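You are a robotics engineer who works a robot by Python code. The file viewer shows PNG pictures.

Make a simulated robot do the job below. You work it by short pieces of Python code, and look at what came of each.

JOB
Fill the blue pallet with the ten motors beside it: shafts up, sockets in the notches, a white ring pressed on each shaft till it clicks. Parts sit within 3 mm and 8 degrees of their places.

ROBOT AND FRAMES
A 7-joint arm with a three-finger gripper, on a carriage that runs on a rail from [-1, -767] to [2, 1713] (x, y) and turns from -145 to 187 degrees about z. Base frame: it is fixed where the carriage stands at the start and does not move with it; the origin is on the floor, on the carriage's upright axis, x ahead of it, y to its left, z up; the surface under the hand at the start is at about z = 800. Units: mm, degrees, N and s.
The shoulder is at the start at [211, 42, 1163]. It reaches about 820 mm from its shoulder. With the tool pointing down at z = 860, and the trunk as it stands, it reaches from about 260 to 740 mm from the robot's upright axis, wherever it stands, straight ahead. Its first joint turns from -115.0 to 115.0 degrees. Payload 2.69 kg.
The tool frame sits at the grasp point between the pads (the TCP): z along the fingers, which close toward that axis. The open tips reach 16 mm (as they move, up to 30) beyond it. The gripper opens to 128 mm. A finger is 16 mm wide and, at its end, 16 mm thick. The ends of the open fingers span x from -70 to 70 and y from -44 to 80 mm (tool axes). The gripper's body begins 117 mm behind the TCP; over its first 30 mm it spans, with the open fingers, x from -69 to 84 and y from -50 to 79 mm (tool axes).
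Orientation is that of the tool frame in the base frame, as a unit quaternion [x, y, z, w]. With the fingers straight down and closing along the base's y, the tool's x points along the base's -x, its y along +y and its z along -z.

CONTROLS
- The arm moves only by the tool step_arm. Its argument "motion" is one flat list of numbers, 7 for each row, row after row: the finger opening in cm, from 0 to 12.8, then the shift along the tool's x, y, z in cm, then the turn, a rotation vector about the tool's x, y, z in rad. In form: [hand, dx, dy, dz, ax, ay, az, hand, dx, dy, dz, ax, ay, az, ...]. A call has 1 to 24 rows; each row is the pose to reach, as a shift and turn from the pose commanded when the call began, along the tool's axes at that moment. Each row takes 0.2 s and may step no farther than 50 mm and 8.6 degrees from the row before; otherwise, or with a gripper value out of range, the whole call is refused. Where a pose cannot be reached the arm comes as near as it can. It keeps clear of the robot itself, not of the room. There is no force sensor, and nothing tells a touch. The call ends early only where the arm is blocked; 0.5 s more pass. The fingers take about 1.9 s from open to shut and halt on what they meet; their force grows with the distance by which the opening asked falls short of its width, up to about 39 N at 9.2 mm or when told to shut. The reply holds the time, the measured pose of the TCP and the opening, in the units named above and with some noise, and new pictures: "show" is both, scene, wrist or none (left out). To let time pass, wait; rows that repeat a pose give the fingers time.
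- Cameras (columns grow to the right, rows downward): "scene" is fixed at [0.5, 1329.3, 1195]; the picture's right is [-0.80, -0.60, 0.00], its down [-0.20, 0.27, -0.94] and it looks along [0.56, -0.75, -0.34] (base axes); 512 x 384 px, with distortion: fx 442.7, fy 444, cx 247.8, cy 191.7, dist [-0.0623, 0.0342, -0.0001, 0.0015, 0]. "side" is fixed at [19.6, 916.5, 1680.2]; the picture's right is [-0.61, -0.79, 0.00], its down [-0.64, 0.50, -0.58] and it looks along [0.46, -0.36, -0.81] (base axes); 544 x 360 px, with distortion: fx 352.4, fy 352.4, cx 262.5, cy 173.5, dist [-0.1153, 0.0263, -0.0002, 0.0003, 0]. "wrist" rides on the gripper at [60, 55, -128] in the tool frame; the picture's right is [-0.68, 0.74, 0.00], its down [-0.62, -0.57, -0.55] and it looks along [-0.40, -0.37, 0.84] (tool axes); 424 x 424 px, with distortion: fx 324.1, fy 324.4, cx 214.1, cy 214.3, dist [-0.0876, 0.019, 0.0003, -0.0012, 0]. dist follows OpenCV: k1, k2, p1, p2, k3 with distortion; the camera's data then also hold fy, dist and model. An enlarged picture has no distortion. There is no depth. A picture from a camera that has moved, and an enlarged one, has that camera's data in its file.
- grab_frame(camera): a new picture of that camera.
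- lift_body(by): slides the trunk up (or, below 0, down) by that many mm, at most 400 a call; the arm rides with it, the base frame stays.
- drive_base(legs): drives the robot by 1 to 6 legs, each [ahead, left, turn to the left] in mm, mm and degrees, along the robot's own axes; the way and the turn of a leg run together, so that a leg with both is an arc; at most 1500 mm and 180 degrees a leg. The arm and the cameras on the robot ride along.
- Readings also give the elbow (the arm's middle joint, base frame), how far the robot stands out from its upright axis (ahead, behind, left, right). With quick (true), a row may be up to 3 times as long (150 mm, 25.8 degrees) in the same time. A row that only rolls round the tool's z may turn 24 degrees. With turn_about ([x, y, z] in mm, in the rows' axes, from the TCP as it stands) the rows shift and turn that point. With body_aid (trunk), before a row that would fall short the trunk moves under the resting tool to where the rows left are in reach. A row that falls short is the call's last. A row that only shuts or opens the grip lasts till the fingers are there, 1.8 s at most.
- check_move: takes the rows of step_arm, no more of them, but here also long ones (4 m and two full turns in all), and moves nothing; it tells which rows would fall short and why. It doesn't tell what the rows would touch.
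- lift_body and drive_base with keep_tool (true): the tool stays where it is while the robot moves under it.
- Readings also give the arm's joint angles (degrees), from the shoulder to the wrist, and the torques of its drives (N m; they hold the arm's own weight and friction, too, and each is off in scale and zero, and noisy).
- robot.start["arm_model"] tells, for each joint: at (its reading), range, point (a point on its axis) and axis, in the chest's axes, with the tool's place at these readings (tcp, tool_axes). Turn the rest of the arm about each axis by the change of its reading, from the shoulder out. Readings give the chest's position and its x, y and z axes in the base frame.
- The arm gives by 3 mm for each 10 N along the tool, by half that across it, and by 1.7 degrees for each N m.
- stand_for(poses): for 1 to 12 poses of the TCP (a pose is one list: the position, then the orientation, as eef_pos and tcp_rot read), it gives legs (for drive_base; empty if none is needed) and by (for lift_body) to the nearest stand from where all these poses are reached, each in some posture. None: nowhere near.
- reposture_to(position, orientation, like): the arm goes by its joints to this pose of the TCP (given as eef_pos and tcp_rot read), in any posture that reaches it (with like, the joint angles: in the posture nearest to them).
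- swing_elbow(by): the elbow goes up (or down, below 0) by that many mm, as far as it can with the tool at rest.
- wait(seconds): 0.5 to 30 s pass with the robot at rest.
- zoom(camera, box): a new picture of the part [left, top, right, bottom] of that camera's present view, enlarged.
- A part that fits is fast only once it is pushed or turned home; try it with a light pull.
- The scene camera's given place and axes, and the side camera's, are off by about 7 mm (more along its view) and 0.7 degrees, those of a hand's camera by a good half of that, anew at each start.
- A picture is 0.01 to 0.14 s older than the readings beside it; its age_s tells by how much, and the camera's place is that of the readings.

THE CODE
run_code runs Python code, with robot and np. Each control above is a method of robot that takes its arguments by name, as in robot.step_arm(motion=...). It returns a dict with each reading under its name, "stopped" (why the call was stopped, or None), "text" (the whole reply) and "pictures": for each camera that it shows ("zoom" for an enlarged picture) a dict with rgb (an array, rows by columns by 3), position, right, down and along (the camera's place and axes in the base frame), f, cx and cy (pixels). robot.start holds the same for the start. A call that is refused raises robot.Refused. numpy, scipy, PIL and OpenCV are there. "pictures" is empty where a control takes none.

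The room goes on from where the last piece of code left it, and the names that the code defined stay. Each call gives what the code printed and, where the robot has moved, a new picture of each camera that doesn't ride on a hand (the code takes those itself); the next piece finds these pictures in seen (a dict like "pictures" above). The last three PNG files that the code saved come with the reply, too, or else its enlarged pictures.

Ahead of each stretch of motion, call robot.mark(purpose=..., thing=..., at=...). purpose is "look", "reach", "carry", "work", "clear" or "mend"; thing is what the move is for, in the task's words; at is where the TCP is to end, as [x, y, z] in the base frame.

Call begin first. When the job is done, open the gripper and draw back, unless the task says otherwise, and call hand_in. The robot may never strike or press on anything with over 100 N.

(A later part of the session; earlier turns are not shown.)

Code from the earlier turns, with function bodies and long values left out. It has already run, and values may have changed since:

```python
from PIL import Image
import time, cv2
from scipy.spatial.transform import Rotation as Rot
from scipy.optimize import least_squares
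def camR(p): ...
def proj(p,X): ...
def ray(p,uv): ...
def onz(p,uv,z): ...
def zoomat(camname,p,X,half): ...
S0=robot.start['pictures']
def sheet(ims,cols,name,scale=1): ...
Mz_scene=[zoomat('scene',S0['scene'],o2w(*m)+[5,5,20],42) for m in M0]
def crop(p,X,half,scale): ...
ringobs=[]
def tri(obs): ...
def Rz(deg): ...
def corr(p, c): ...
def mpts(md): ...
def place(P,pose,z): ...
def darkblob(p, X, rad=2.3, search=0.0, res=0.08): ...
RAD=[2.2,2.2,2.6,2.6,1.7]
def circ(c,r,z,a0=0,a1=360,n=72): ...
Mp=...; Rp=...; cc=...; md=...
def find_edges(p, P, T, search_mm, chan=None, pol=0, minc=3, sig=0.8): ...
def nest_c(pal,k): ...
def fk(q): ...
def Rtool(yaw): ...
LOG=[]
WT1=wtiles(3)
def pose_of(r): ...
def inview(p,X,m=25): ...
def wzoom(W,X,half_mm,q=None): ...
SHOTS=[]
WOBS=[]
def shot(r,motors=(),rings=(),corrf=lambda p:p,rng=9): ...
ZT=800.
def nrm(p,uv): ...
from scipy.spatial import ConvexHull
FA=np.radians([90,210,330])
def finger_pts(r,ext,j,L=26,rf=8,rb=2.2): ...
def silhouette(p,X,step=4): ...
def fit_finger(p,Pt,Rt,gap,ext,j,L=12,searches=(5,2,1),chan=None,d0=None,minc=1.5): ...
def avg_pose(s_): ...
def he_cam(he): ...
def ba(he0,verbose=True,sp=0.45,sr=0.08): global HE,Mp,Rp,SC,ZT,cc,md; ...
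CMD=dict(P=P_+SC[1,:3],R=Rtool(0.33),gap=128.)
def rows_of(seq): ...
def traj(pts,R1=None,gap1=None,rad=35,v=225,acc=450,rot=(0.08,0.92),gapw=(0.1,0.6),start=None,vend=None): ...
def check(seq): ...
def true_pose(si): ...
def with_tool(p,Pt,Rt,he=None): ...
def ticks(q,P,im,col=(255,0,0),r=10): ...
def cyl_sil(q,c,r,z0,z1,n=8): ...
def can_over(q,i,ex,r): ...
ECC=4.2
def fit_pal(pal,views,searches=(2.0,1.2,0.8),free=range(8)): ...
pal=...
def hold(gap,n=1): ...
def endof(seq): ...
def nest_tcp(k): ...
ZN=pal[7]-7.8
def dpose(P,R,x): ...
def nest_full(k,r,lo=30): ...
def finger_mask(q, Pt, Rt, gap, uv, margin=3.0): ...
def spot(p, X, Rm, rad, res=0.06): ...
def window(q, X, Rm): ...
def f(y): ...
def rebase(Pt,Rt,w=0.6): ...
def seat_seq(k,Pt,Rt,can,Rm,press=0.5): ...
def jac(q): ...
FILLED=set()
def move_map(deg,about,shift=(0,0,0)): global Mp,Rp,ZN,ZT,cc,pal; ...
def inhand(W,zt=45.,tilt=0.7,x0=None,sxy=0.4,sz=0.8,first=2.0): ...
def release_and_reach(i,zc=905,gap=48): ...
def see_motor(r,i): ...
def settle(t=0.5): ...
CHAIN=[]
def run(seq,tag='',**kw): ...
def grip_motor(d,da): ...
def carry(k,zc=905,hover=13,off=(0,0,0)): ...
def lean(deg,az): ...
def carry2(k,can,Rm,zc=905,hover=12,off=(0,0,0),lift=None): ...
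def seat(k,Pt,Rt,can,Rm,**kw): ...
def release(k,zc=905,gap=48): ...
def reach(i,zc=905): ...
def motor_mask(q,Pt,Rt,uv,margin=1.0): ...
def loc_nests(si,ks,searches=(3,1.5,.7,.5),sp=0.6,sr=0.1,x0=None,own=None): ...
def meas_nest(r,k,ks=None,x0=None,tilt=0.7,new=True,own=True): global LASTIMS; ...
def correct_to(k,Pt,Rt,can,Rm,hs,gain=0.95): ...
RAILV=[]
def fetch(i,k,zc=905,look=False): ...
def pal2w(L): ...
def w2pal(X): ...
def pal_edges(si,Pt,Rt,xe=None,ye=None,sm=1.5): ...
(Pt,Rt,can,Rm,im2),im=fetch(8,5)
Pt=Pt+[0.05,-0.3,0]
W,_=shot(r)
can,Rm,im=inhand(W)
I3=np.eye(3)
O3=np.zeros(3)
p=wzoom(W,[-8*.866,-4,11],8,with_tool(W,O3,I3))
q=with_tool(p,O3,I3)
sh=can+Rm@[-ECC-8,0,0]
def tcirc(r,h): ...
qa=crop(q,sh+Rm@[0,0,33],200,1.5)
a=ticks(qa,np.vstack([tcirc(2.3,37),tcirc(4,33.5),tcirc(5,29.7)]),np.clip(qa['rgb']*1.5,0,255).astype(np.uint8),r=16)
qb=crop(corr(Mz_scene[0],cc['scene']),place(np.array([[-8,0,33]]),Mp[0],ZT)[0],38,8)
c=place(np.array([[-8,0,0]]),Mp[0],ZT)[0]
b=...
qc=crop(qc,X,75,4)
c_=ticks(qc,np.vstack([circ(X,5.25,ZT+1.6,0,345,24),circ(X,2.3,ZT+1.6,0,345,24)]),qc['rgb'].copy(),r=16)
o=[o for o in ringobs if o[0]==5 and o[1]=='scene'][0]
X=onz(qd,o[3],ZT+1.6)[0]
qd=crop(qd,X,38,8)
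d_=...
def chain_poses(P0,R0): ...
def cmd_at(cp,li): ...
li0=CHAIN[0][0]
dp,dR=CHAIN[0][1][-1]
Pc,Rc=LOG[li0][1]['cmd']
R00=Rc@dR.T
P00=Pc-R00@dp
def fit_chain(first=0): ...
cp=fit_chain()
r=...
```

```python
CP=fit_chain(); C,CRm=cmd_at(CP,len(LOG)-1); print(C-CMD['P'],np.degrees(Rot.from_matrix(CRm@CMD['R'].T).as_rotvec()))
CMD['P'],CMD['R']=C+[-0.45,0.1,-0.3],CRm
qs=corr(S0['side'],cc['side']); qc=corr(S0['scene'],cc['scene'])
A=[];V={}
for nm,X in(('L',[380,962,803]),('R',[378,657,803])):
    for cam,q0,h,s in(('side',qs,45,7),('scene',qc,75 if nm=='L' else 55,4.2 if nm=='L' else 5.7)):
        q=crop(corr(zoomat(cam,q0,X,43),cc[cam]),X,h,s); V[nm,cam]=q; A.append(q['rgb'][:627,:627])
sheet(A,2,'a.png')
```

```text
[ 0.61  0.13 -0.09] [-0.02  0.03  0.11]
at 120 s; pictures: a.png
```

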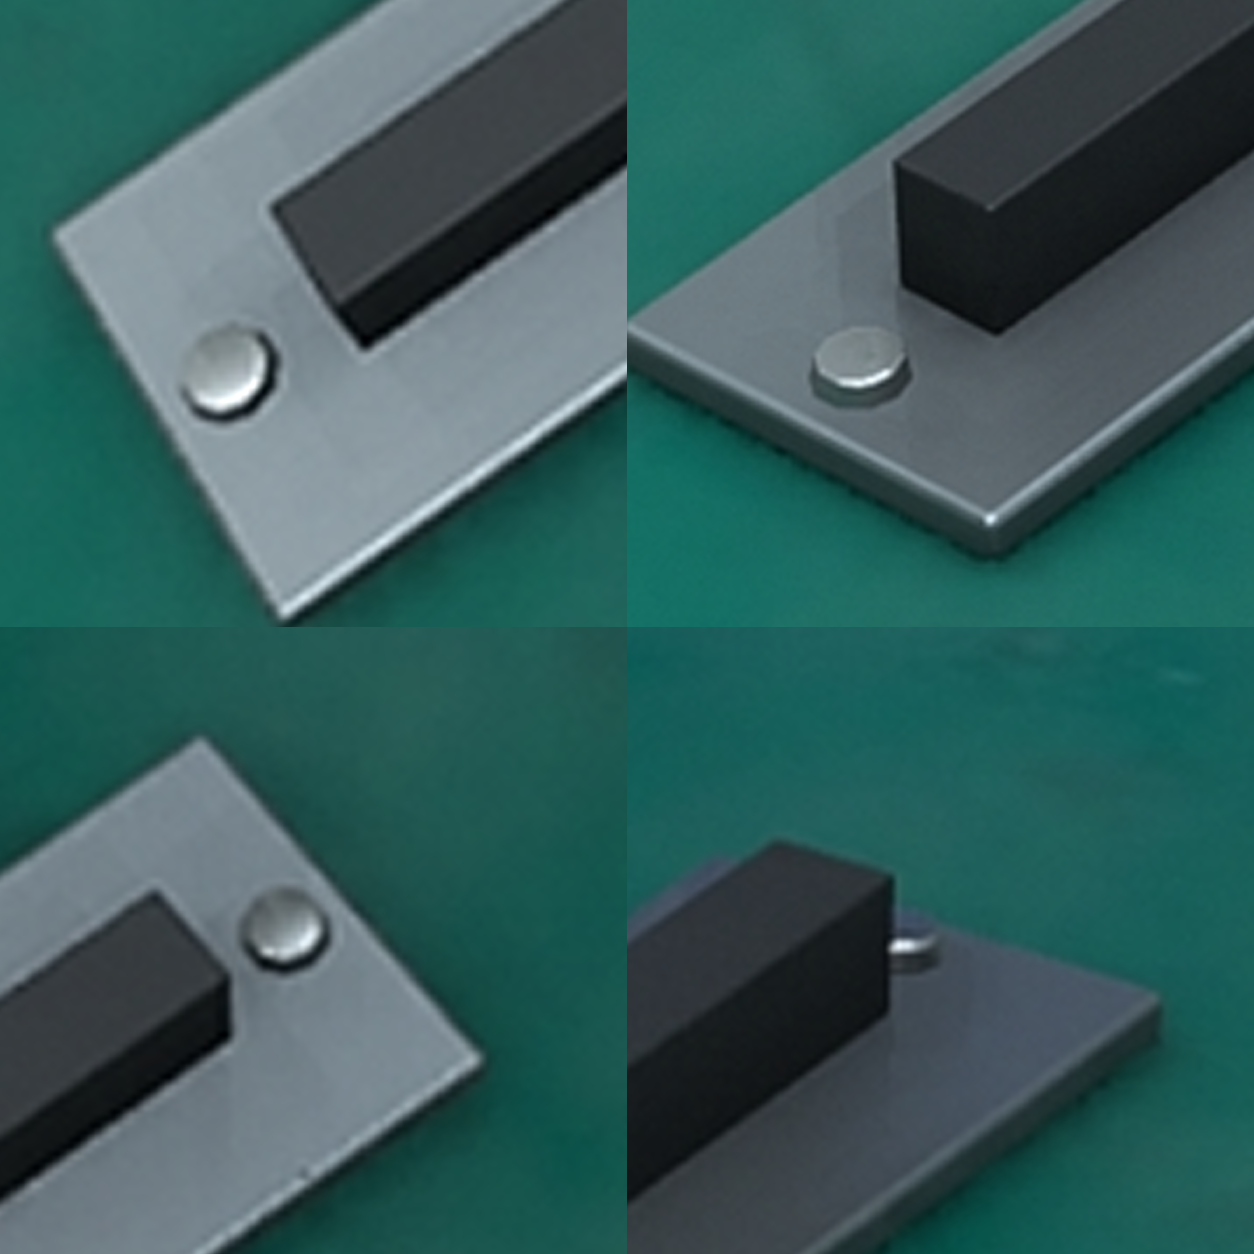

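```python
def t2(nm,a,b):
    off=0 if nm=='L' else 627
    return tri([(V[nm,'side'],(a[0],a[1]-off)),(V[nm,'scene'],(b[0]-627,b[1]-off))])
for lab,nm,a,b in[('bar top back','L',(272,208),(894,162)),('bar top front','L',(337,306),(992,209)),('bar foot front','L',(364,352),(997,335)),('plate back','L',(52,234),(624,327)),('plate front','L',(283,620),(990,521)),
  ('bar top back','R',(157,891),(778,839)),('bar top front','R',(228,976),(893,878)),('bar foot front','R',(232,1036),(889,1013)),('plate front','R',(484,1057),(1160,997))]: print(lab,nm,t2(nm,a,b))
print(onz(V['R','side'],(200,737-627),ZT+2)); print(Rp,ZT)
A=[]
for X in([388,863,804],[386,784,806]):
    for cam,q0,h,s in(('side',qs,30,8),('scene',qc,40,6)):
        q=crop(corr(zoomat(cam,q0,X,43),cc[cam]),X,h,s); V[X[1],cam]=q; A.append(q['rgb'])
si,T=RAILV[0]; Pt,Rt=avg_pose(SHOTS[si]); A.append(cv2.resize(T[1]['rgb'],(480,480)))
for si_,T_ in((0,WT1),):
    Pt,Rt=true_pose(0)
    for X in([388,863,804],[386,784,806]):
        for p in T_:
            q=with_tool(p,Pt,Rt)
            if inview(q,X,10): q=crop(q,X,40,6); V[X[1],'w']=q; A.append(q['rgb']); break
sheet([A[0],A[1],A[5],A[2],A[3],A[6],A[4]],3,'a.png')
```

```text
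bar top back L [384.34 960.82 811.01]
bar top front L [376.76 960.57 810.95]
bar foot front L [376.65 960.95 802.65]
plate back L [395.05 972.56 801.98]
plate front L [365.92 972.53 801.99]
bar top back R [384.02 665.31 811.21]
bar top front R [376.54 665.34 811.05]
bar foot front R [376.55 665.2  802.52]
plate front R [365.77 653.4  801.93]
[[395.04 653.7  801.69]]
[[476.06 911.81]
 [420.83 905.68]
 [405.09 727.88]
 [454.4  705.82]
 [507.44 702.63]
 [334.92 945.12]
 [331.23 808.28]
 [337.52 520.07]] 799.6896668618126
at 120 s; pictures: a.png
```

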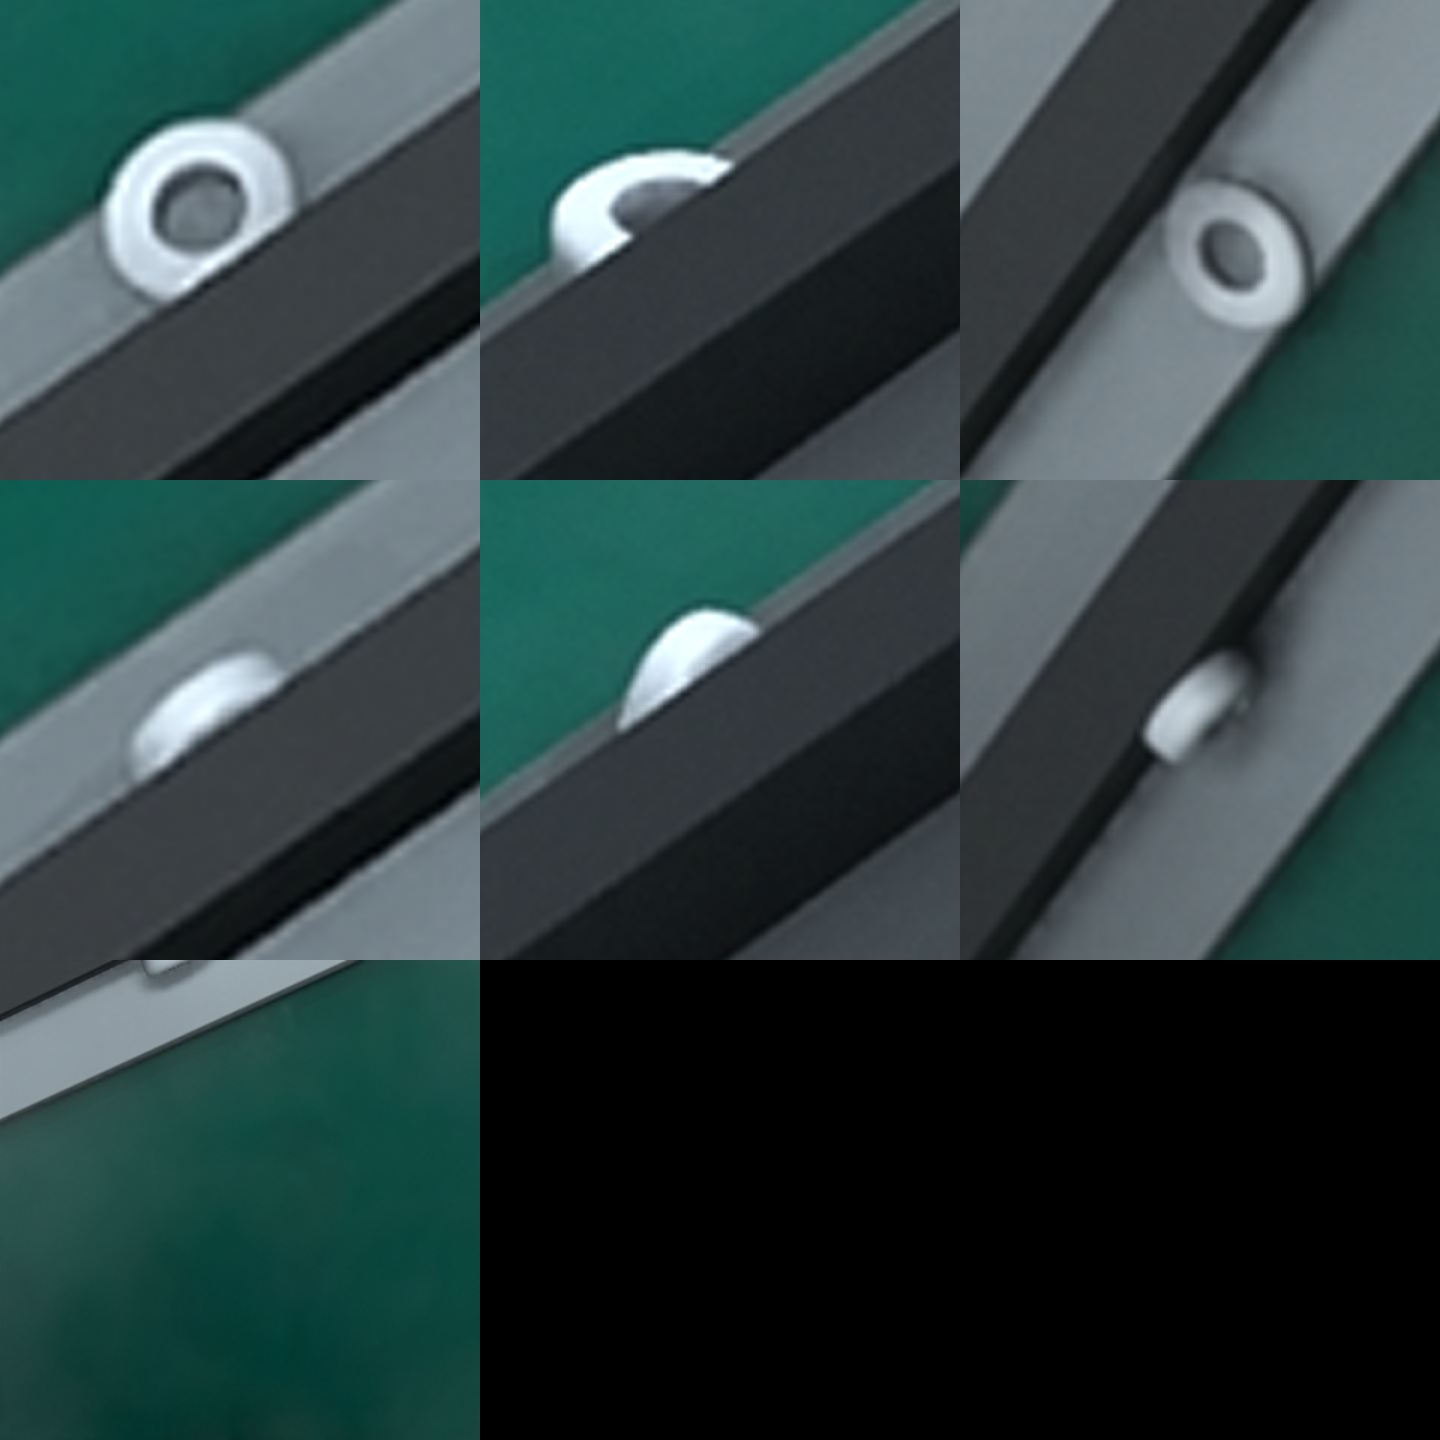

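```python
def ext(g): return 30-(80-np.sqrt(80**2-((g-37.6)/2)**2))
robot.mark(purpose='clear',thing='motor',at=[*map(float,CMD['P'][:2]),900.])
run([(CMD['P']+[0,0,-0.3],CMD['R'],48.)],'open')
YR=-32.
tgt=np.r_[Rp[4],ZT+4+ext(20)]
seq=traj([[*CMD['P'][:2],902],[*tgt[:2],890],tgt],Rtool(YR),20,rad=22,rot=(0.22,0.9),gapw=(0.4,1)); print(len(seq),[(s[0].round(),s[2]) for s in seq[:7]])
robot.mark(purpose='reach',thing='white ring',at=[*map(float,tgt-[0,0,4])])
r=run(seq,'around r4'); r=settle(); W,_=shot(r)
p=wzoom(W,[0,0,30],22,with_tool(W,O3,I3)); p2=zoomat('scene',qc,np.r_[Rp[4],810],43)
sheet([np.clip(p['rgb']*1.3,0,255).astype(np.uint8),p2['rgb']],2,'a.png',1.6)
```

```text
open t 121.0 pos [459.0, 548.5, 859.9] q [-0.174, 0.985, 0.0, 0.001] gap 47.9 stopped None J [37.1, -11.4, 24.4, 124.1, -9.4, 36.3, -54.8] chest [0.2, 771.9, 1073.8]
   read-cmd [-0.71 -0.42  0.58] [ 0.04 -0.15 -0.08] tq [1.45, -1.27, -12.71, -1.73, -0.11, -0.06, 0.13]
12 [(array([460., 549., 863.]), 48.0), (array([460., 549., 875.]), 48.0), (array([461., 553., 893.]), 48.0), (array([469., 577., 900.]), 48.0), (array([477., 605., 898.]), 20), (array([486., 633., 895.]), 20), (array([495., 661., 893.]), 20)]
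around r4 t 123.9 pos [508.8, 703.8, 833.0] q [0.273, 0.962, -0.001, -0.002] gap 20.0 stopped None J [13.5, -6.6, 28.3, 126.6, -7.6, 29.4, 17.8] chest [-0.4, 770.9, 1072.7]
   read-cmd [ 1.36  1.17 -0.2 ] [-0.05  0.25  0.31] tq [0.86, -1.45, -12.71, -1.48, -0.05, -0.15, 0.15]
wait t 124.4 pos [509.1, 704.0, 833.2] q [0.273, 0.962, -0.001, -0.001] gap 20.0 stopped None J [13.5, -6.6, 28.2, 126.6, -7.6, 29.4, 17.7] chest [-0.4, 770.9, 1072.7]
   read-cmd [ 1.66  1.37 -0.  ] [-0.08  0.14  0.31]
at 124 s; pictures: scene, side, a.png
```

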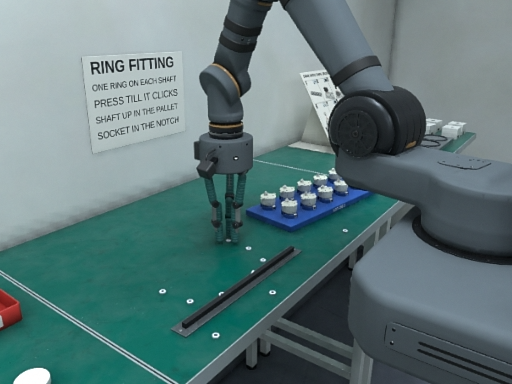

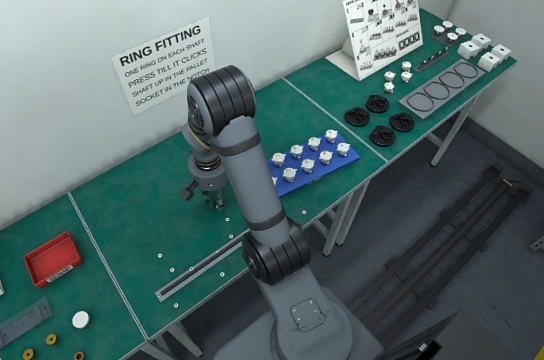

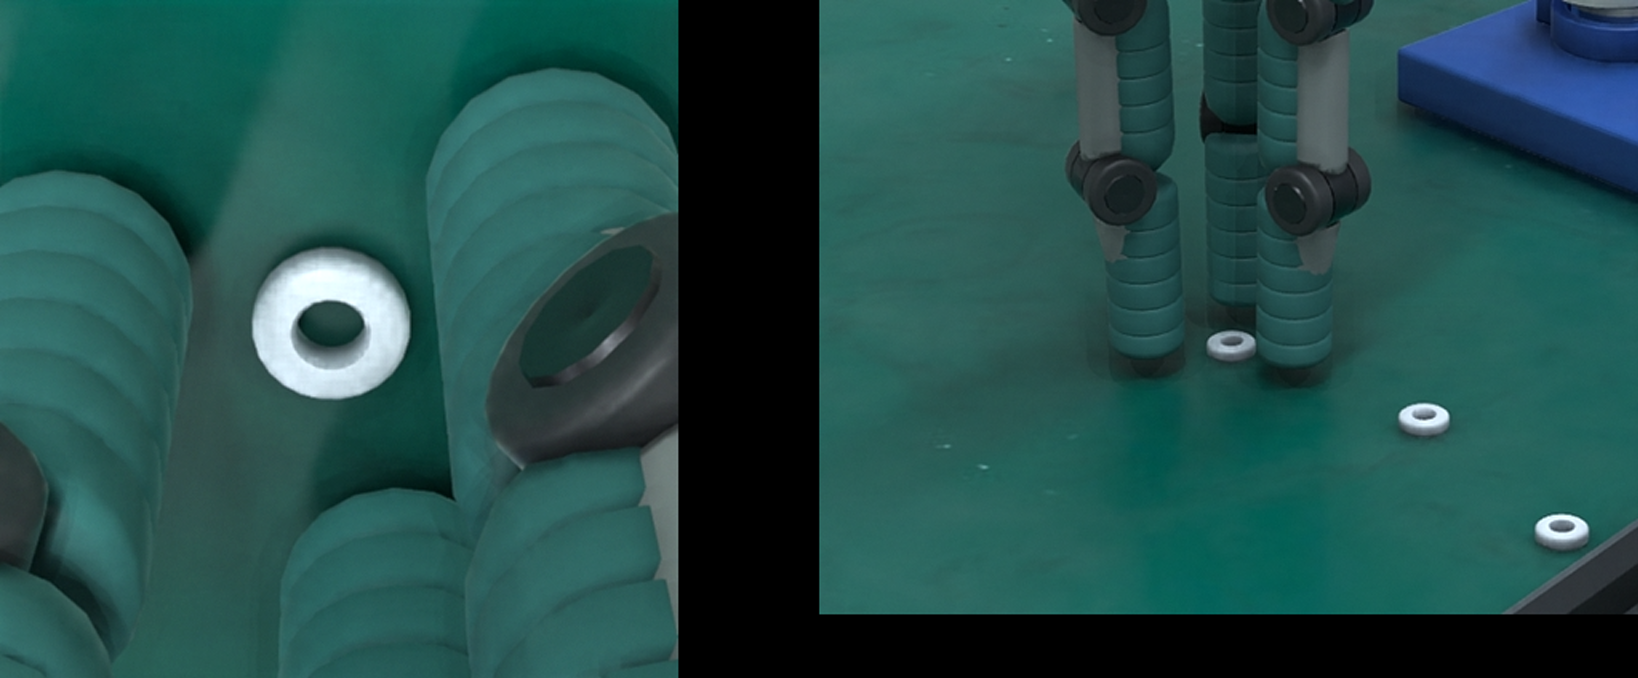

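```python
RO,RI,RT=5.2,2.35,3.0
def ring_pts(ro=None,th=None,rb=0.7):
    ro=ro or RO; th=th or RT; out=[]
    for s in(-1,1):
        for t in np.radians([0,30,60,90]): out.append(circ((0,0),ro-rb+rb*np.cos(t),s*(th/2-rb+rb*np.sin(t)),0,355,72))
    return np.vstack(out)
def hull_sil(p,X,step=3):
    uv=proj(p,X); h=ConvexHull(uv).vertices; Q=X[np.r_[h,h[0]]]; u=uv[np.r_[h,h[0]]]; s=np.r_[0,np.cumsum(np.linalg.norm(np.diff(u,axis=0),axis=1))]
    t=np.arange(0,s[-1],step); f=lambda t:np.stack([np.interp(t%s[-1],s,Q[:,k]) for k in range(3)],1)
    T=f(t+1.5)-f(t-1.5); return f(t),T/np.linalg.norm(T,axis=1)[:,None]
def fit_ring(q,X,Rm=np.eye(3),searches=(2.5,1,.5),maskf=None,step=3,size=False):
    # returns pixel of the ring's centre
    Rc=camR(q); d=np.zeros(3); X=np.asarray(X,float); M=ring_pts()@Rm.T
    for sm in searches:
        P,T=hull_sil(q,X+d[:2]@Rc[:2]+M*(1+d[2]),step)
        if maskf is not None: m=maskf(proj(q,P)); P,T=P[m],T[m]
        idx,e,n,sc=find_edges(q,P,T,sm,chan=(1,0,0),minc=2,pol=-1); U=(P[idx]-X-d[:2]@Rc[:2])/(1+d[2])
        s=least_squares(lambda y:np.r_[((proj(q,X+y[:2]@Rc[:2]+U*(1+y[2]))-e)*n).sum(1)/sc/(0.2*sm),y[2]/(1 if size else 0.002)],d,loss='cauchy'); d=s.x
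    C=X+d[:2]@Rc[:2]; return proj(q,C)[0],C+U*(1+d[2]),d,np.median(np.abs(s.fun))*0.2*sm
qw=with_tool(p,O3,I3); uv,pts,d,res=fit_ring(qw,[0,0,32],size=True); print('ring wrist',d,res,len(pts)); a=ticks(qw,pts,p['rgb'].copy())
ims=[a]; q2=corr(p2,cc['scene']); uvs,pts2,d2,res2=fit_ring(q2,np.r_[Rp[4],ZT+1.5],step=1.5,size=True); print('ring scene',d2,res2)
Pt,Rt=avg_pose(SHOTS[-1]); FW=[]
for j in range(3):
    u_,tip,dd,im,rs=fit_finger(qw,O3,I3,20,29.5,j,L=6,searches=(1.0,.6,.4),minc=0.5); FW.append(u_); ims.append(np.clip(im*1.5,0,255).astype(np.uint8)); print('finger wrist',j,dd,rs)
for j in (0,2):
    u_,tip,dd,im,rs=fit_finger(q2,Pt,Rt,20,29.5,j,L=10,searches=(2,1,.6),minc=0.5,chan=(.3,.4,.3)); print('finger scene',j,dd,rs); u,v=u_.astype(int); ims.append(cv2.resize(im[v-50:v+30,u-40:u+40],(424,424)))
sheet(ims,3,'a.png'); dray=ray(qw,uv)[0]
for h in(29.5+3-1.5,29.5+4-1.5,29.5+5-1.5): X=qw['position']+dray*(h-qw['position'][2])/dray[2]; print(h,X,'tool at',np.r_[Rp[4],ZT+1.5]-Rt@X)
print(Pt)
```

```text
ring wrist [-0.59 -0.13 -0.01] 0.015716789553653507 102
ring scene [ 0.01 -0.54 -0.28] 0.08581595206068951
finger wrist 0 [0.09 0.27] 0.024032670051388944
finger wrist 1 [0.1  0.37] 0.024333950235272926
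finger wrist 2 [-0.11  0.3 ] 0.03039666356913629
finger scene 0 [ 0.89 -1.13] 0.07349525896270655
finger scene 2 [ 1.05 -1.03] 0.07462330781156658
31.0 [ 0.9   0.04 31.  ] tool at [508.28 702.17 832.19]
32.0 [ 0.51 -0.34 32.  ] tool at [508.15 702.69 833.19]
33.0 [ 0.12 -0.71 33.  ] tool at [508.02 703.21 834.19]
[509.02 703.12 833.02]
at 124 s; pictures: a.png
```

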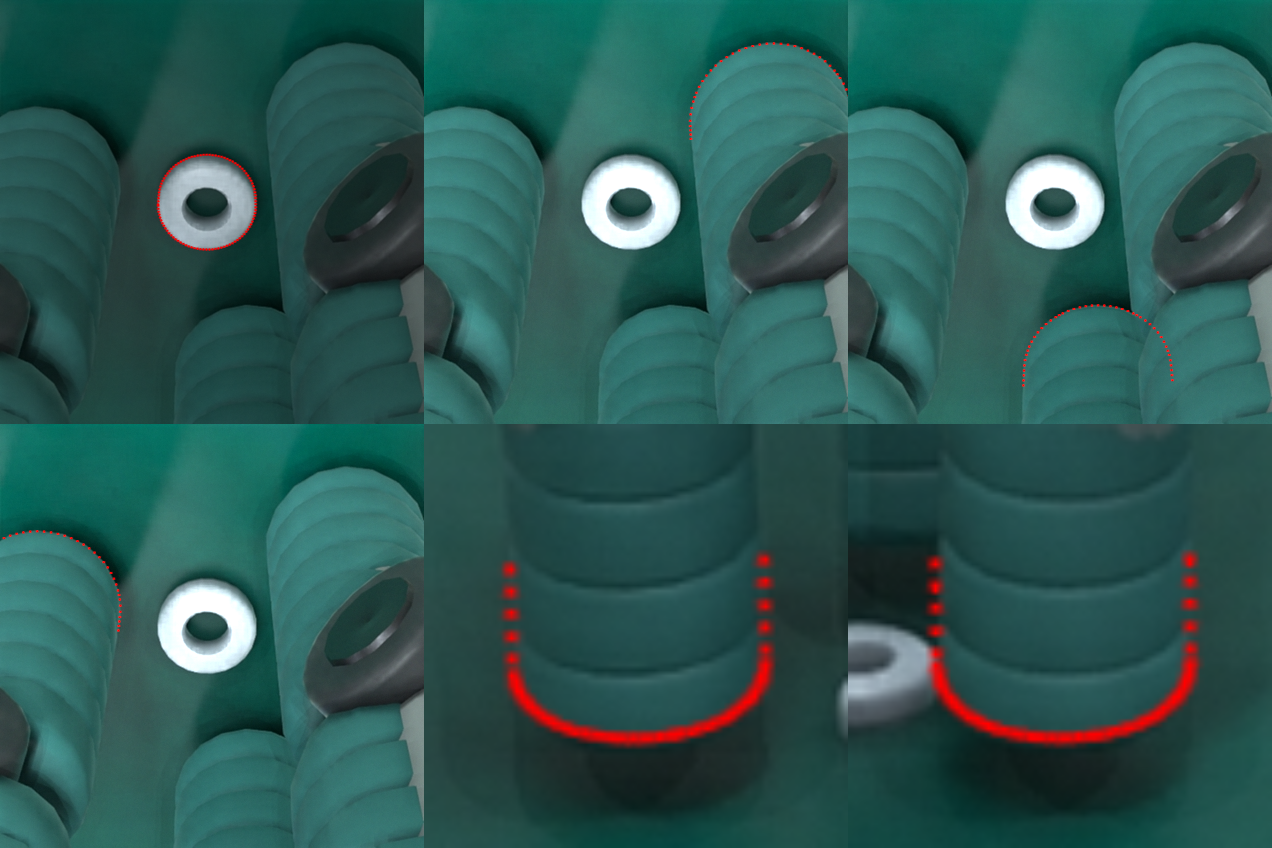

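```python
print(LOG[-1][1]['joint torques'])
xy_=CMD['P'][:2]+[-0.4,-0.1]
r=run([(np.r_[xy_,830.],CMD['R'],20.),(np.r_[xy_,827.3],CMD['R'],15.),(np.r_[xy_,827.3],CMD['R'],4.)],'grip r4'); W,_=shot(r)
p=wzoom(W,[0,0,26],16,with_tool(W,O3,I3)); p2=zoomat('scene',qc,np.r_[Rp[4],805],43); q2=crop(corr(p2,cc['scene']),np.r_[Rp[4],805],70,4.8)
sheet([cv2.resize(np.clip(p['rgb']*1.5,0,255).astype(np.uint8),(672,672)),np.clip(q2['rgb']*1.4,0,255).astype(np.uint8)],2,'a.png')
```

```text
[1.33, -1.41, -13.15, -1.41, -0.14, -0.05, 0.11]
grip r4 t 125.9 pos [506.8, 701.6, 827.4] q [0.277, 0.961, -0.001, -0.001] gap 10.0 stopped None J [13.5, -6.4, 29.1, 127.1, -7.1, 27.7, 18.5] chest [-0.4, 770.9, 1072.7]
   read-cmd [-0.24 -0.93  0.1 ] [-0.08  0.14 -0.16] tq [1.34, -1.19, -13.16, -1.26, -0.07, -0.17, 0.12]
at 126 s; pictures: scene, side, a.png
```

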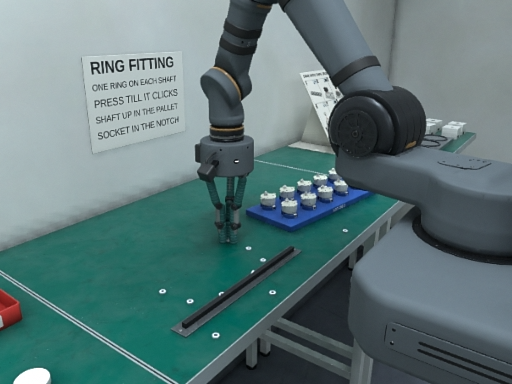

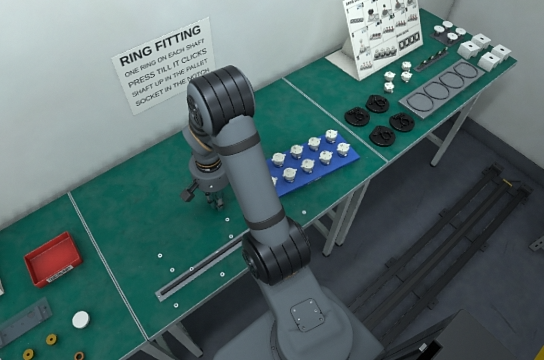

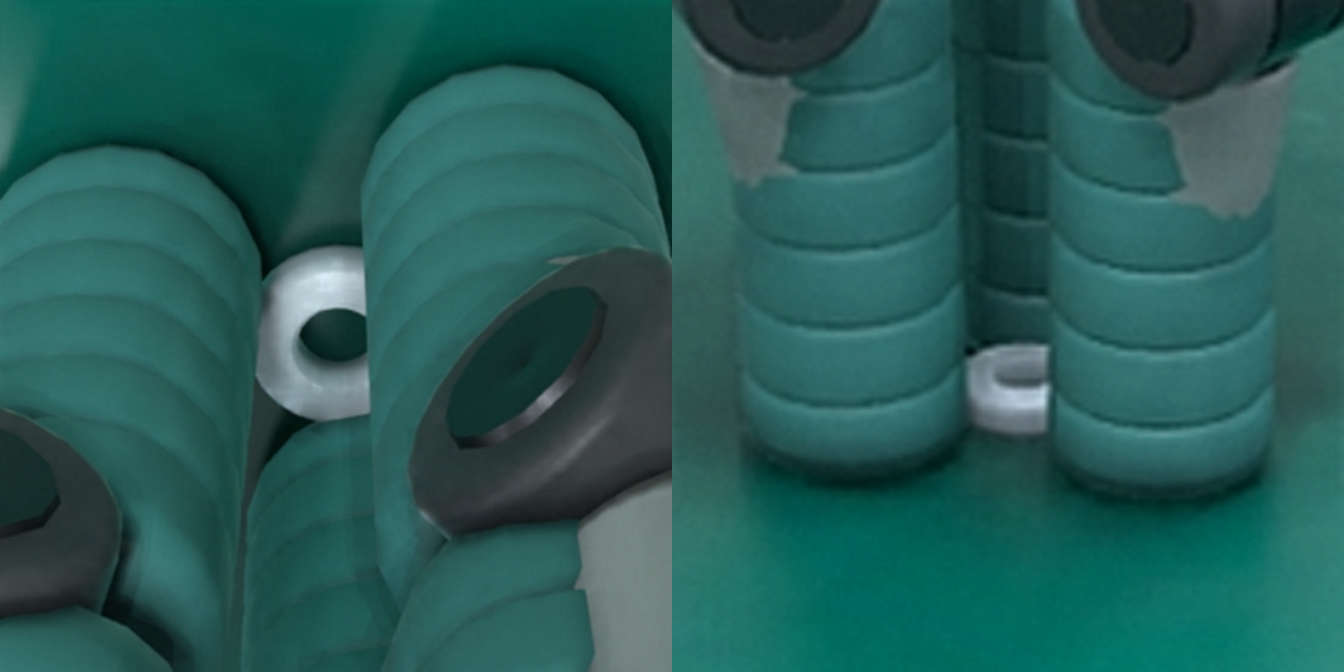

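```python
def shaft_xy(k): a=np.radians(pal[2]); return nest_c(pal,k)-(ECC+8)*np.array([np.cos(a),np.sin(a)])
EX=27.7; ZS=ZN+36.7
def carry_ring(k,h=5,yaw=None,off=(0,0),zc=896):
    R1=Rtool(YR if yaw is None else yaw); tgt=np.r_[shaft_xy(k)-(R1@[off[0],off[1],0])[:2],ZS+EX+h]
    seq=traj([[*CMD['P'][:2],zc],[*tgt[:2],zc+2],tgt],R1,rad=30,rot=(0.2,0.8))
    robot.mark(purpose='carry',thing='white ring',at=[*map(float,tgt-[0,0,h+3])])
    run(seq,'over s%d'%k); return settle()
def views(r,X,name='a.png'):
    W,_=shot(r); pw=wzoom(W,[0,0,33],16,with_tool(W,O3,I3)); ps=zoomat('scene',qc,X,42.7); q2=crop(corr(ps,cc['scene']),X,56,6)
    if name: sheet([cv2.resize(np.clip(pw['rgb']*1.3,0,255).astype(np.uint8),(672,672),interpolation=cv2.INTER_CUBIC),np.clip(q2['rgb']*1.1,0,255).astype(np.uint8)],2,name)
    return W,pw,corr(ps,cc['scene'])
r=carry_ring(0); W,pw,ps=views(r,np.r_[shaft_xy(0),ZS]); Image.fromarray(W['rgb']).resize((848,848)).save('w.png')
```

```text
over s0 t 127.9 pos [534.1, 534.6, 885.8] q [0.277, 0.961, 0.0, -0.001] gap 10.0 stopped None J [28.4, -2.1, 31.0, 102.2, -14.5, 54.9, -8.3] chest [-0.4, 771.0, 1072.7]
   read-cmd [ 3.39 -2.21  0.55] [ 0.03  0.11 -0.16] tq [0.73, -1.0, -15.64, -2.22, -0.16, -0.11, 0.16]
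wait t 128.4 pos [534.3, 535.0, 886.0] q [0.277, 0.961, 0.0, 0.0] gap 10.0 stopped None J [28.3, -2.1, 30.8, 102.4, -14.6, 54.7, -8.1] chest [-0.4, 770.9, 1072.7]
   read-cmd [ 3.59 -1.81  0.75] [ 0.    0.   -0.16]
at 128 s; pictures: scene, side, a.png, w.png
```

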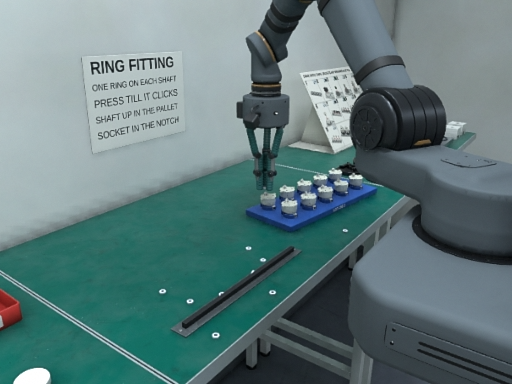

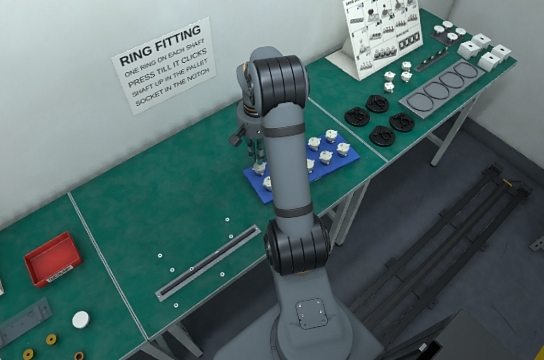

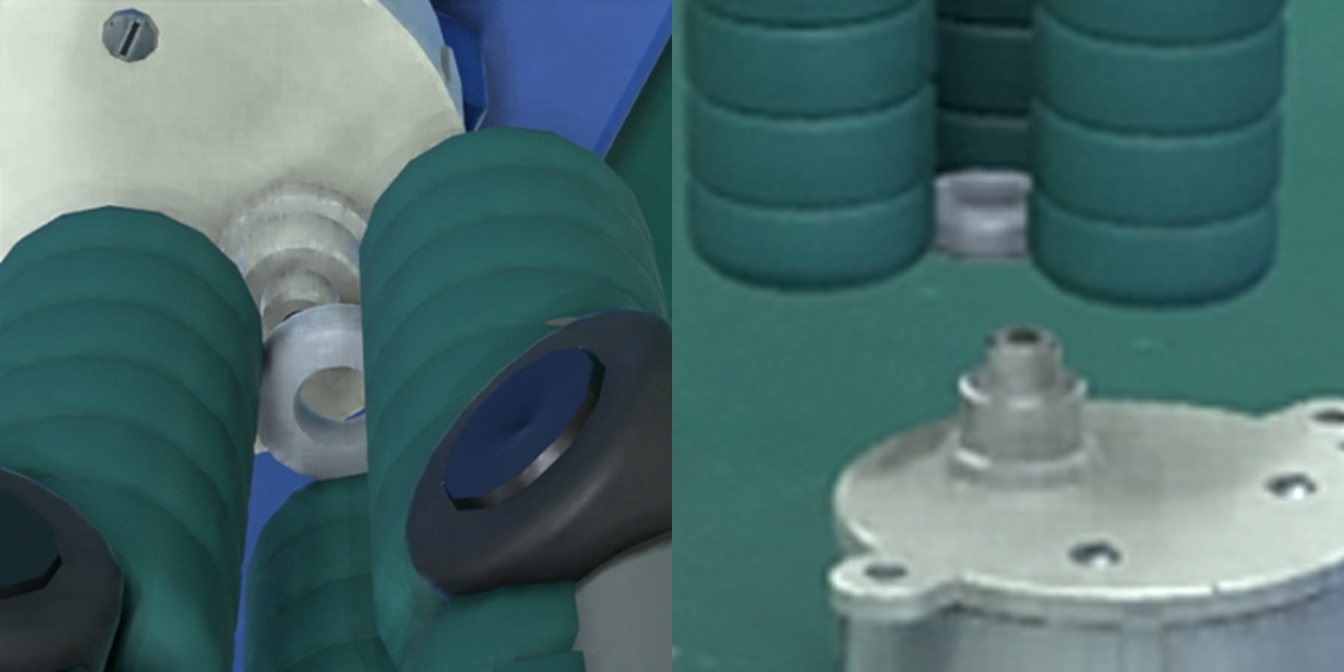

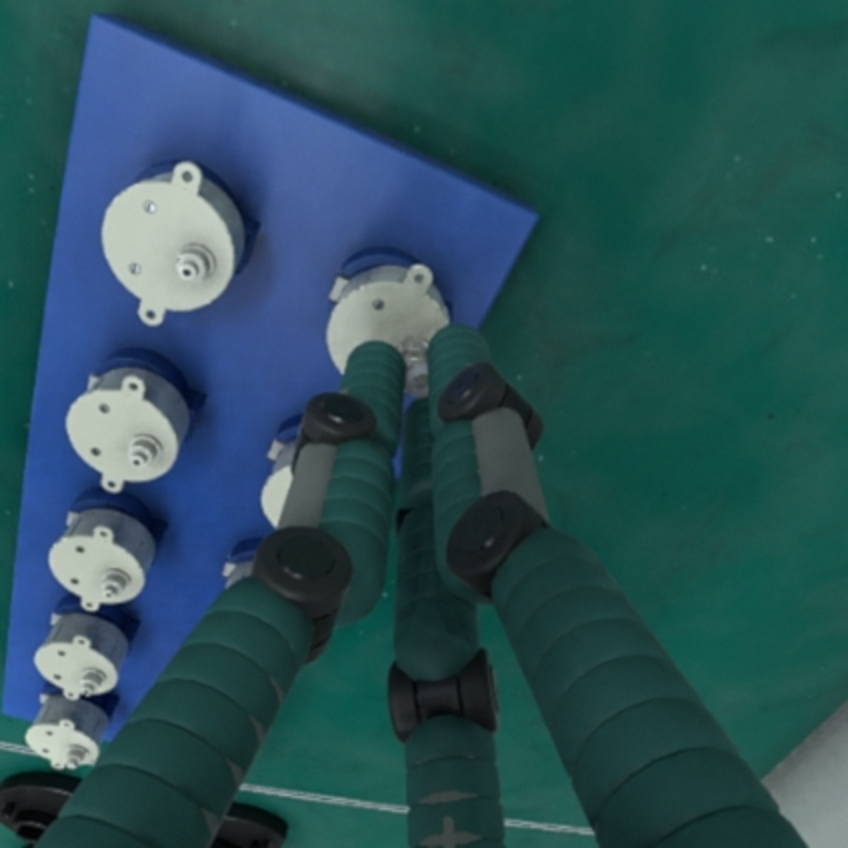

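```python
def white_contour(q,X,rad,frac=0.5,up=3):
    u,v=proj(q,X)[0]; sc=q['f']/np.dot(np.asarray(X)-q['position'],q['along']); h=int(rad*sc); u0,v0=max(0,int(u-h)),max(0,int(v-h))
    sub=cv2.resize(q['rgb'][v0:int(v+h),u0:int(u+h),0].astype(np.float32),None,fx=up,fy=up,interpolation=cv2.INTER_CUBIC)
    lo=np.percentile(sub,20); hi=np.percentile(sub[sub>lo+35],35) if (sub>lo+35).any() else lo+100
    m=(sub>lo+frac*(hi-lo)).astype(np.uint8); cs,_=cv2.findContours(m,cv2.RETR_LIST,cv2.CHAIN_APPROX_NONE)
    P=np.vstack([c[:,0] for c in cs if len(c)>12]).astype(float); P=P[(P>1).all(1)&(P[:,0]<sub.shape[1]-2)&(P[:,1]<sub.shape[0]-2)]
    return (P[::max(1,int(0.12*sc*up))]+.5)/up-.5+[u0,v0]
def ring_sdf_min(o,D,C,n,dims=None):
    ro,ri,rt,rb=dims or RD; t=((C-o)@D.T)[:,None]+np.arange(-7,7,0.08)[None]; P=o+D[:,None]*t[...,None]-C; z=P@n; rho=np.sqrt(np.maximum((P*P).sum(2)-z*z,0))
    a=np.abs(rho-(ro+ri)/2)-((ro-ri)/2-rb); b=np.abs(z)-(rt/2-rb)
    return (np.hypot(np.maximum(a,0),np.maximum(b,0))+np.minimum(np.maximum(a,b),0)-rb).min(1)
def clear_of(o,D,cs,margin):
    # rays (tool frame) that pass clear of upright fingers with centres cs
    ok=np.ones(len(D),bool)
    for c in cs:
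        for z in np.arange(-6,27.1,1.5):
            v=np.r_[c,z]-o; X=o+D*((z-o[2])/D[:,2])[:,None]; ok&=np.hypot(X[:,0]-c[0],X[:,1]-c[1])>8+margin
    return ok
def tiltn(a,b): n=np.array([np.tan(np.radians(a)),np.tan(np.radians(b)),1]); return n/np.linalg.norm(n)
def fcs(gap,js=(0,2)): return [(gap/2+8)*np.array([np.cos(FA[j]),np.sin(FA[j])]) for j in js]
# ring dimensions from the free ring seen at the hover
uvc=white_contour(qw,[0.5,-0.3,32],7); D=ray(qw,uvc)
s=least_squares(lambda y:ring_sdf_min(qw['position'],D,np.r_[y[:2],32.3],np.array([0,0,1.]),tuple(y[2:]))/0.05,[0.4,-0.4,5.2,2.35,3,0.7],loss='cauchy',diff_step=1e-3); print(s.x,np.median(abs(s.fun))*.05); RD=tuple(s.x[2:])
def ring_in_hand(pw,gap,x0=(0,0,26.2,0,0),sxy=0.25,sz=1.0,st=5):
    q=with_tool(pw,O3,I3); uv=white_contour(q,np.array(x0[:3],float),7.5); D=ray(q,uv); m=clear_of(q['position'],D,fcs(gap),0.45); uv,D=uv[m],D[m]; x0=np.array(x0,float); x=x0.copy()
    for sg in(0.5,0.15,0.06):
        def f(y):
            r=ring_sdf_min(q['position'],D,y[:3],tiltn(*y[3:]))/sg; r=np.sign(r)*np.sqrt(np.log1p(r*r)); return np.r_[r,(y[:2]-x0[:2])/sxy,(y[2]-x0[2])/sz,(y[3:]-x0[3:])/st]
        s=least_squares(f,x,x_scale=[1,1,1,10,10],jac='3-point',diff_step=None); x=s.x
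    im=np.clip(pw['rgb']*1.4,0,255).astype(np.uint8); r=ring_sdf_min(q['position'],D,x[:3],tiltn(*x[3:]))
    for u,e in zip(uv,r): cv2.circle(im,(int(u[0]*16),int(u[1]*16)),10,(255,0,0) if abs(e)<0.12 else(255,255,0),-1,cv2.LINE_AA,4)
    print('ring in hand',x,'n',len(D),'res',np.median(abs(r))); return x,im
xr,im=ring_in_hand(p,10.2); ims=[im]
q=with_tool(pw,O3,I3)
for j in range(3):
    u_,tip,dd,im,rs=fit_finger(q,O3,I3,10.2,27.7,j,L=3,searches=(1.0,.6,.4),minc=0.5); ims.append(np.clip(im*1.5,0,255).astype(np.uint8)); print('finger wrist',j,dd,rs)
sheet(ims,4,'a.png')
```

```text
[ 0.2  -0.69  5.16  2.29  2.57  1.26] 0.02514206892141524
ring in hand [ -0.15  -0.06  26.52   5.15 -10.74] n 191 res 0.08054793391708204
finger wrist 0 [-0.42  0.47] 0.03987233946283428
finger wrist 1 [-0.42 -0.08] 0.1097294634512726
finger wrist 2 [0.54 0.25] 0.03240057009368192
at 128 s; pictures: a.png
```

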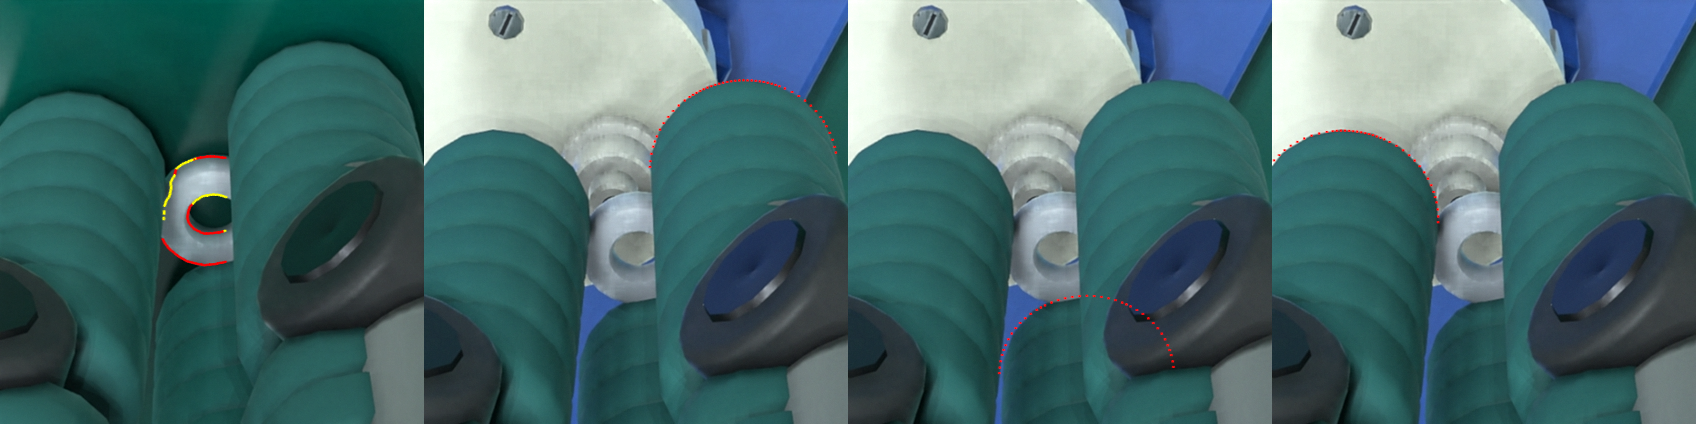

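```python
RO,RT=5.16,2.9
def hand_clear(q,Pt,Rt,uv,gap,margin=0.8,fc=None):
    D=ray(q,uv)@Rt; o=(q['position']-Pt)@Rt
    return clear_of(o,D,fc or fcs(gap-0.9,(0,1,2)),margin)&(finger_mask_upper(o,D,gap))
def finger_mask_upper(o,D,gap):
    ok=np.ones(len(D),bool); r=gap/2+8
    for j in range(3):
        e=np.array([np.cos(FA[j]),np.sin(FA[j]),0])
        for X,rr in[(e*(r+4)+[0,0,z],11.5) for z in np.arange(-55,-10,3)]+[(e*(r+4+(32-r)*t)+[0,0,-55-65*t],11) for t in np.linspace(0,1,22)]:
            v=X-o; ok&=np.linalg.norm(v-(D@v)[:,None]*D,axis=1)>rr
    return ok
def fit_motor_view(q,pose,z0,maskf,first=3.0,saz=2.0,feats=(0,1,2,3,4)):
    # pose (x,y,az) of a seated motor from one view; returns pose and a picture
    x=np.array(pose,float); MP=mpts(md); az0=x[2]
    t=np.arange(0,360,3.); t=t[np.abs(np.abs((t+180)%360-180)-90)>15]; tr=np.radians(t); U=np.stack([np.cos(tr),np.sin(tr),0*tr],1)
    t2=np.radians(np.arange(-75,76,12.)); 
    L=np.vstack([U*17.55+[0,0,md[4]]]+[np.stack([-s*3.3*np.sin(t2),s*(md[0]+3.3*np.cos(t2)),0*t2+md[4]],1) for s in(1,-1)])
    Nn_=np.vstack([U]+[np.stack([-s*np.sin(t2),s*np.cos(t2),0*t2],1) for s in(1,-1)]); Tn=np.stack([-Nn_[:,1],Nn_[:,0],0*Nn_[:,0]],1)
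    for sm in(first,1.5,0.8,0.4):
        P=place(L,x,z0); m=maskf(proj(q,P),sm)
        idx,e,n,sc=find_edges(q,P[m],Tn[m]@Rz(x[2]).T,sm,chan=(1,0,0),minc=1.5,pol=1); Lm=L[m][idx]; F=[]
        if sm<1.6:
            for k in feats:
                X=place(MP[k:k+1],x,z0)[0]
                if not maskf(proj(q,X),RAD[k]).all(): continue
                uv=darkblob(q,X,RAD[k]) if(k in(0,1,4) or sm>0.5) else spot(q,X,Rz(x[2]),1.6)
                if uv is not None: F.append((k,uv))
        def f(y):
            r=((proj(q,place(Lm,y,z0))-e)*n).sum(1)/sc/(0.35*sm)
            rf=np.concatenate([(proj(q,place(MP[k:k+1],y,z0))[0]-uv)/sc/(0.15*sm) for k,uv in F]) if F else np.zeros(0)
            return np.r_[np.sign(rf)*3*np.sqrt(np.log1p(rf*rf/9)),np.sign(r)*np.sqrt(np.log1p(r*r)),(y[2]-az0)/saz]
        s=least_squares(f,x); x=s.x
    im=ticks(q,np.vstack([place(Lm,x,z0),place(MP,x,z0),place(circ((-8,0),2.25,36.9,0,330,12),x,z0),place(circ((-8,0),4,34,0,330,12),x,z0)]),q['rgb'].copy(),r=10)
    return x,im,([k for k,_ in F],s.fun[:2*len(F)]*0.15*sm,len(Lm))
def ring_px_wrist(pw,gap,X0=(0,0,26.2),fc=None):
    q=with_tool(pw,O3,I3); fc=fc or fcs(gap-0.9)
    uv,pts,d,res=fit_ring(q,X0,searches=(1.5,.7,.4),maskf=lambda u:clear_of(q['position'],ray(q,u),fc,0.5),step=2)
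    dr=ray(q,uv)[0]; print('ring wrist',d,res,len(pts),'at z=26.2:',q['position']+dr*(26.2-q['position'][2])/dr[2]); return dr,ticks(q,pts,np.clip(pw['rgb']*1.3,0,255).astype(np.uint8),r=8)
MZ=ZN-0.3
SP={k:np.r_[nest_tcp(k),pal[2]] for k in range(10)}
def ring_vs_shaft(k,dr,name='a.png',zr=26.2,fc=None,scene=True):
    si=len(SHOTS)-1; W=SHOTS[si]['W']; Pt,Rt=avg_pose(SHOTS[si]); Pt=Pt+[-0.6,0.2,-0.2]; gap=SHOTS[si]['r']['finger_gap']; ct,_=he_cam(HE)
    pm=wzoom(W,np.r_[SP[k][:2],MZ+29],27,with_tool(W,Pt,Rt)); q=with_tool(pm,Pt,Rt)
    def mw(uv,mg):
        D=ray(q,uv)@Rt; X=ct+D*((zr-ct[2])/D[:,2])[:,None]; Xr=ct+dr*(zr-ct[2])/dr[2]
        return hand_clear(q,Pt,Rt,uv,gap,0.5+mg*0.6,fc)&(np.linalg.norm(X-Xr,axis=1)>6.5+mg)
    xw,imw,iw=fit_motor_view(q,SP[k],MZ,mw,feats=(0,1,2,3)); Sw=place(np.array([[-8,0,36.9]]),xw,MZ)[0]; ims=[imw]
    Cw=Pt+Rt@(ct+dr*(zr-ct[2])/dr[2]); dw=Rt@dr; D0=Cw-Sw; print('wrist motor',xw-SP[k],iw,'delta(prior z)',D0)
    if scene:
        ps=corr(zoomat('scene',qc,np.r_[shaft_xy(k),ZS],42.7),cc['scene']); Pt2=Pt+np.r_[SP[k][:2]-xw[:2],0]
        ms=lambda uv,mg:hand_clear(ps,Pt2,Rt,uv,gap,1+mg*0.5,fc)
        q2=crop(ps,np.r_[shaft_xy(k),ZS-3],72,3); ms=lambda uv,mg:hand_clear(q2,Pt2,Rt,uv,gap,1+mg*0.5,fc)
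        xs,ims_,is_=fit_motor_view(q2,[*SP[k][:2],xw[2]],MZ,ms,first=2.0,saz=0.3); Ss=place(np.array([[-8,0,36.9]]),xs,MZ)[0]
        # ring's top and bottom edge in the scene picture, slid along the wrist ray
        t=0.; M=ring_pts(); Pt3=Pt+Ss-Sw; fcc=fc or fcs(gap-0.9)
        for sm in(1.8,1.0,0.7):
            C=Ss+D0+t*dw; P,T=hull_sil(q2,C+M,2); Dv=ray(q2,proj(q2,P))@Rt; m=clear_of((q2['position']-Pt3-t*dw)@Rt,Dv,fcc[:1]+fcc[-1:],1.0); P,T=P[m],T[m]
            if D0[2]<4.2: m=proj(q2,P)[:,1]<proj(q2,C)[0,1]; P,T=P[m],T[m]
            idx,e,n,sc=find_edges(q2,P,T,sm,chan=(1,0,0),minc=1.0,pol=-1,sig=1.5); P=P[idx]-t*dw
            s=least_squares(lambda y:((proj(q2,P+y[0]*dw)-e)*n).sum(1)/sc/0.3,[t],loss='soft_l1'); t=s.x[0]
        ticks(q2,P+t*dw,ims_,(255,255,0),r=10); ims.append(ims_); D0=D0+t*dw
        print('scene motor',xs-SP[k],is_,'slide',t,'n',len(P),'spread',s.fun.std()*0.3)
    if name: sheet([cv2.resize(i,(760,760),interpolation=cv2.INTER_CUBIC) for i in ims],2,name)
    print('RING CENTRE - SHAFT TOP',D0,' gap under ring',D0[2]-RT/2,'| implied true-cmd',np.r_[shaft_xy(k),MZ+36.9]+D0-Rt@(ct+dr*(zr-ct[2])/dr[2])-CMD['P']); return D0
dr,im=ring_px_wrist(p,10.0); Image.fromarray(im).save('b.png')
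D0=ring_vs_shaft(0,dr)
```

```text
ring wrist [ 0.01 -0.01 -0.01] 0.014832798748558675 53 at z=26.2: [-0.    0.02 26.2 ]
wrist motor [-0.14 -2.03 -0.63] ([0, 2], array([ 0.02, -0.14,  0.09, -0.06]), 60) delta(prior z) [2.09 0.45 8.18]
scene motor [-0.81  0.05 -0.75] ([0, 1, 2, 3, 4], array([ 0.02,  0.18,  0.05,  0.18, -0.04,  0.21, -0.06,  0.21, -0.01,  0.21]), 117) slide -0.16087780693270473 n 30 spread 0.28962212835450524
RING CENTRE - SHAFT TOP [2.07 0.53 8.32]  gap under ring 6.866311361803812 | implied true-cmd [2.03 0.55 1.72]
at 128 s; pictures: b.png, a.png
```

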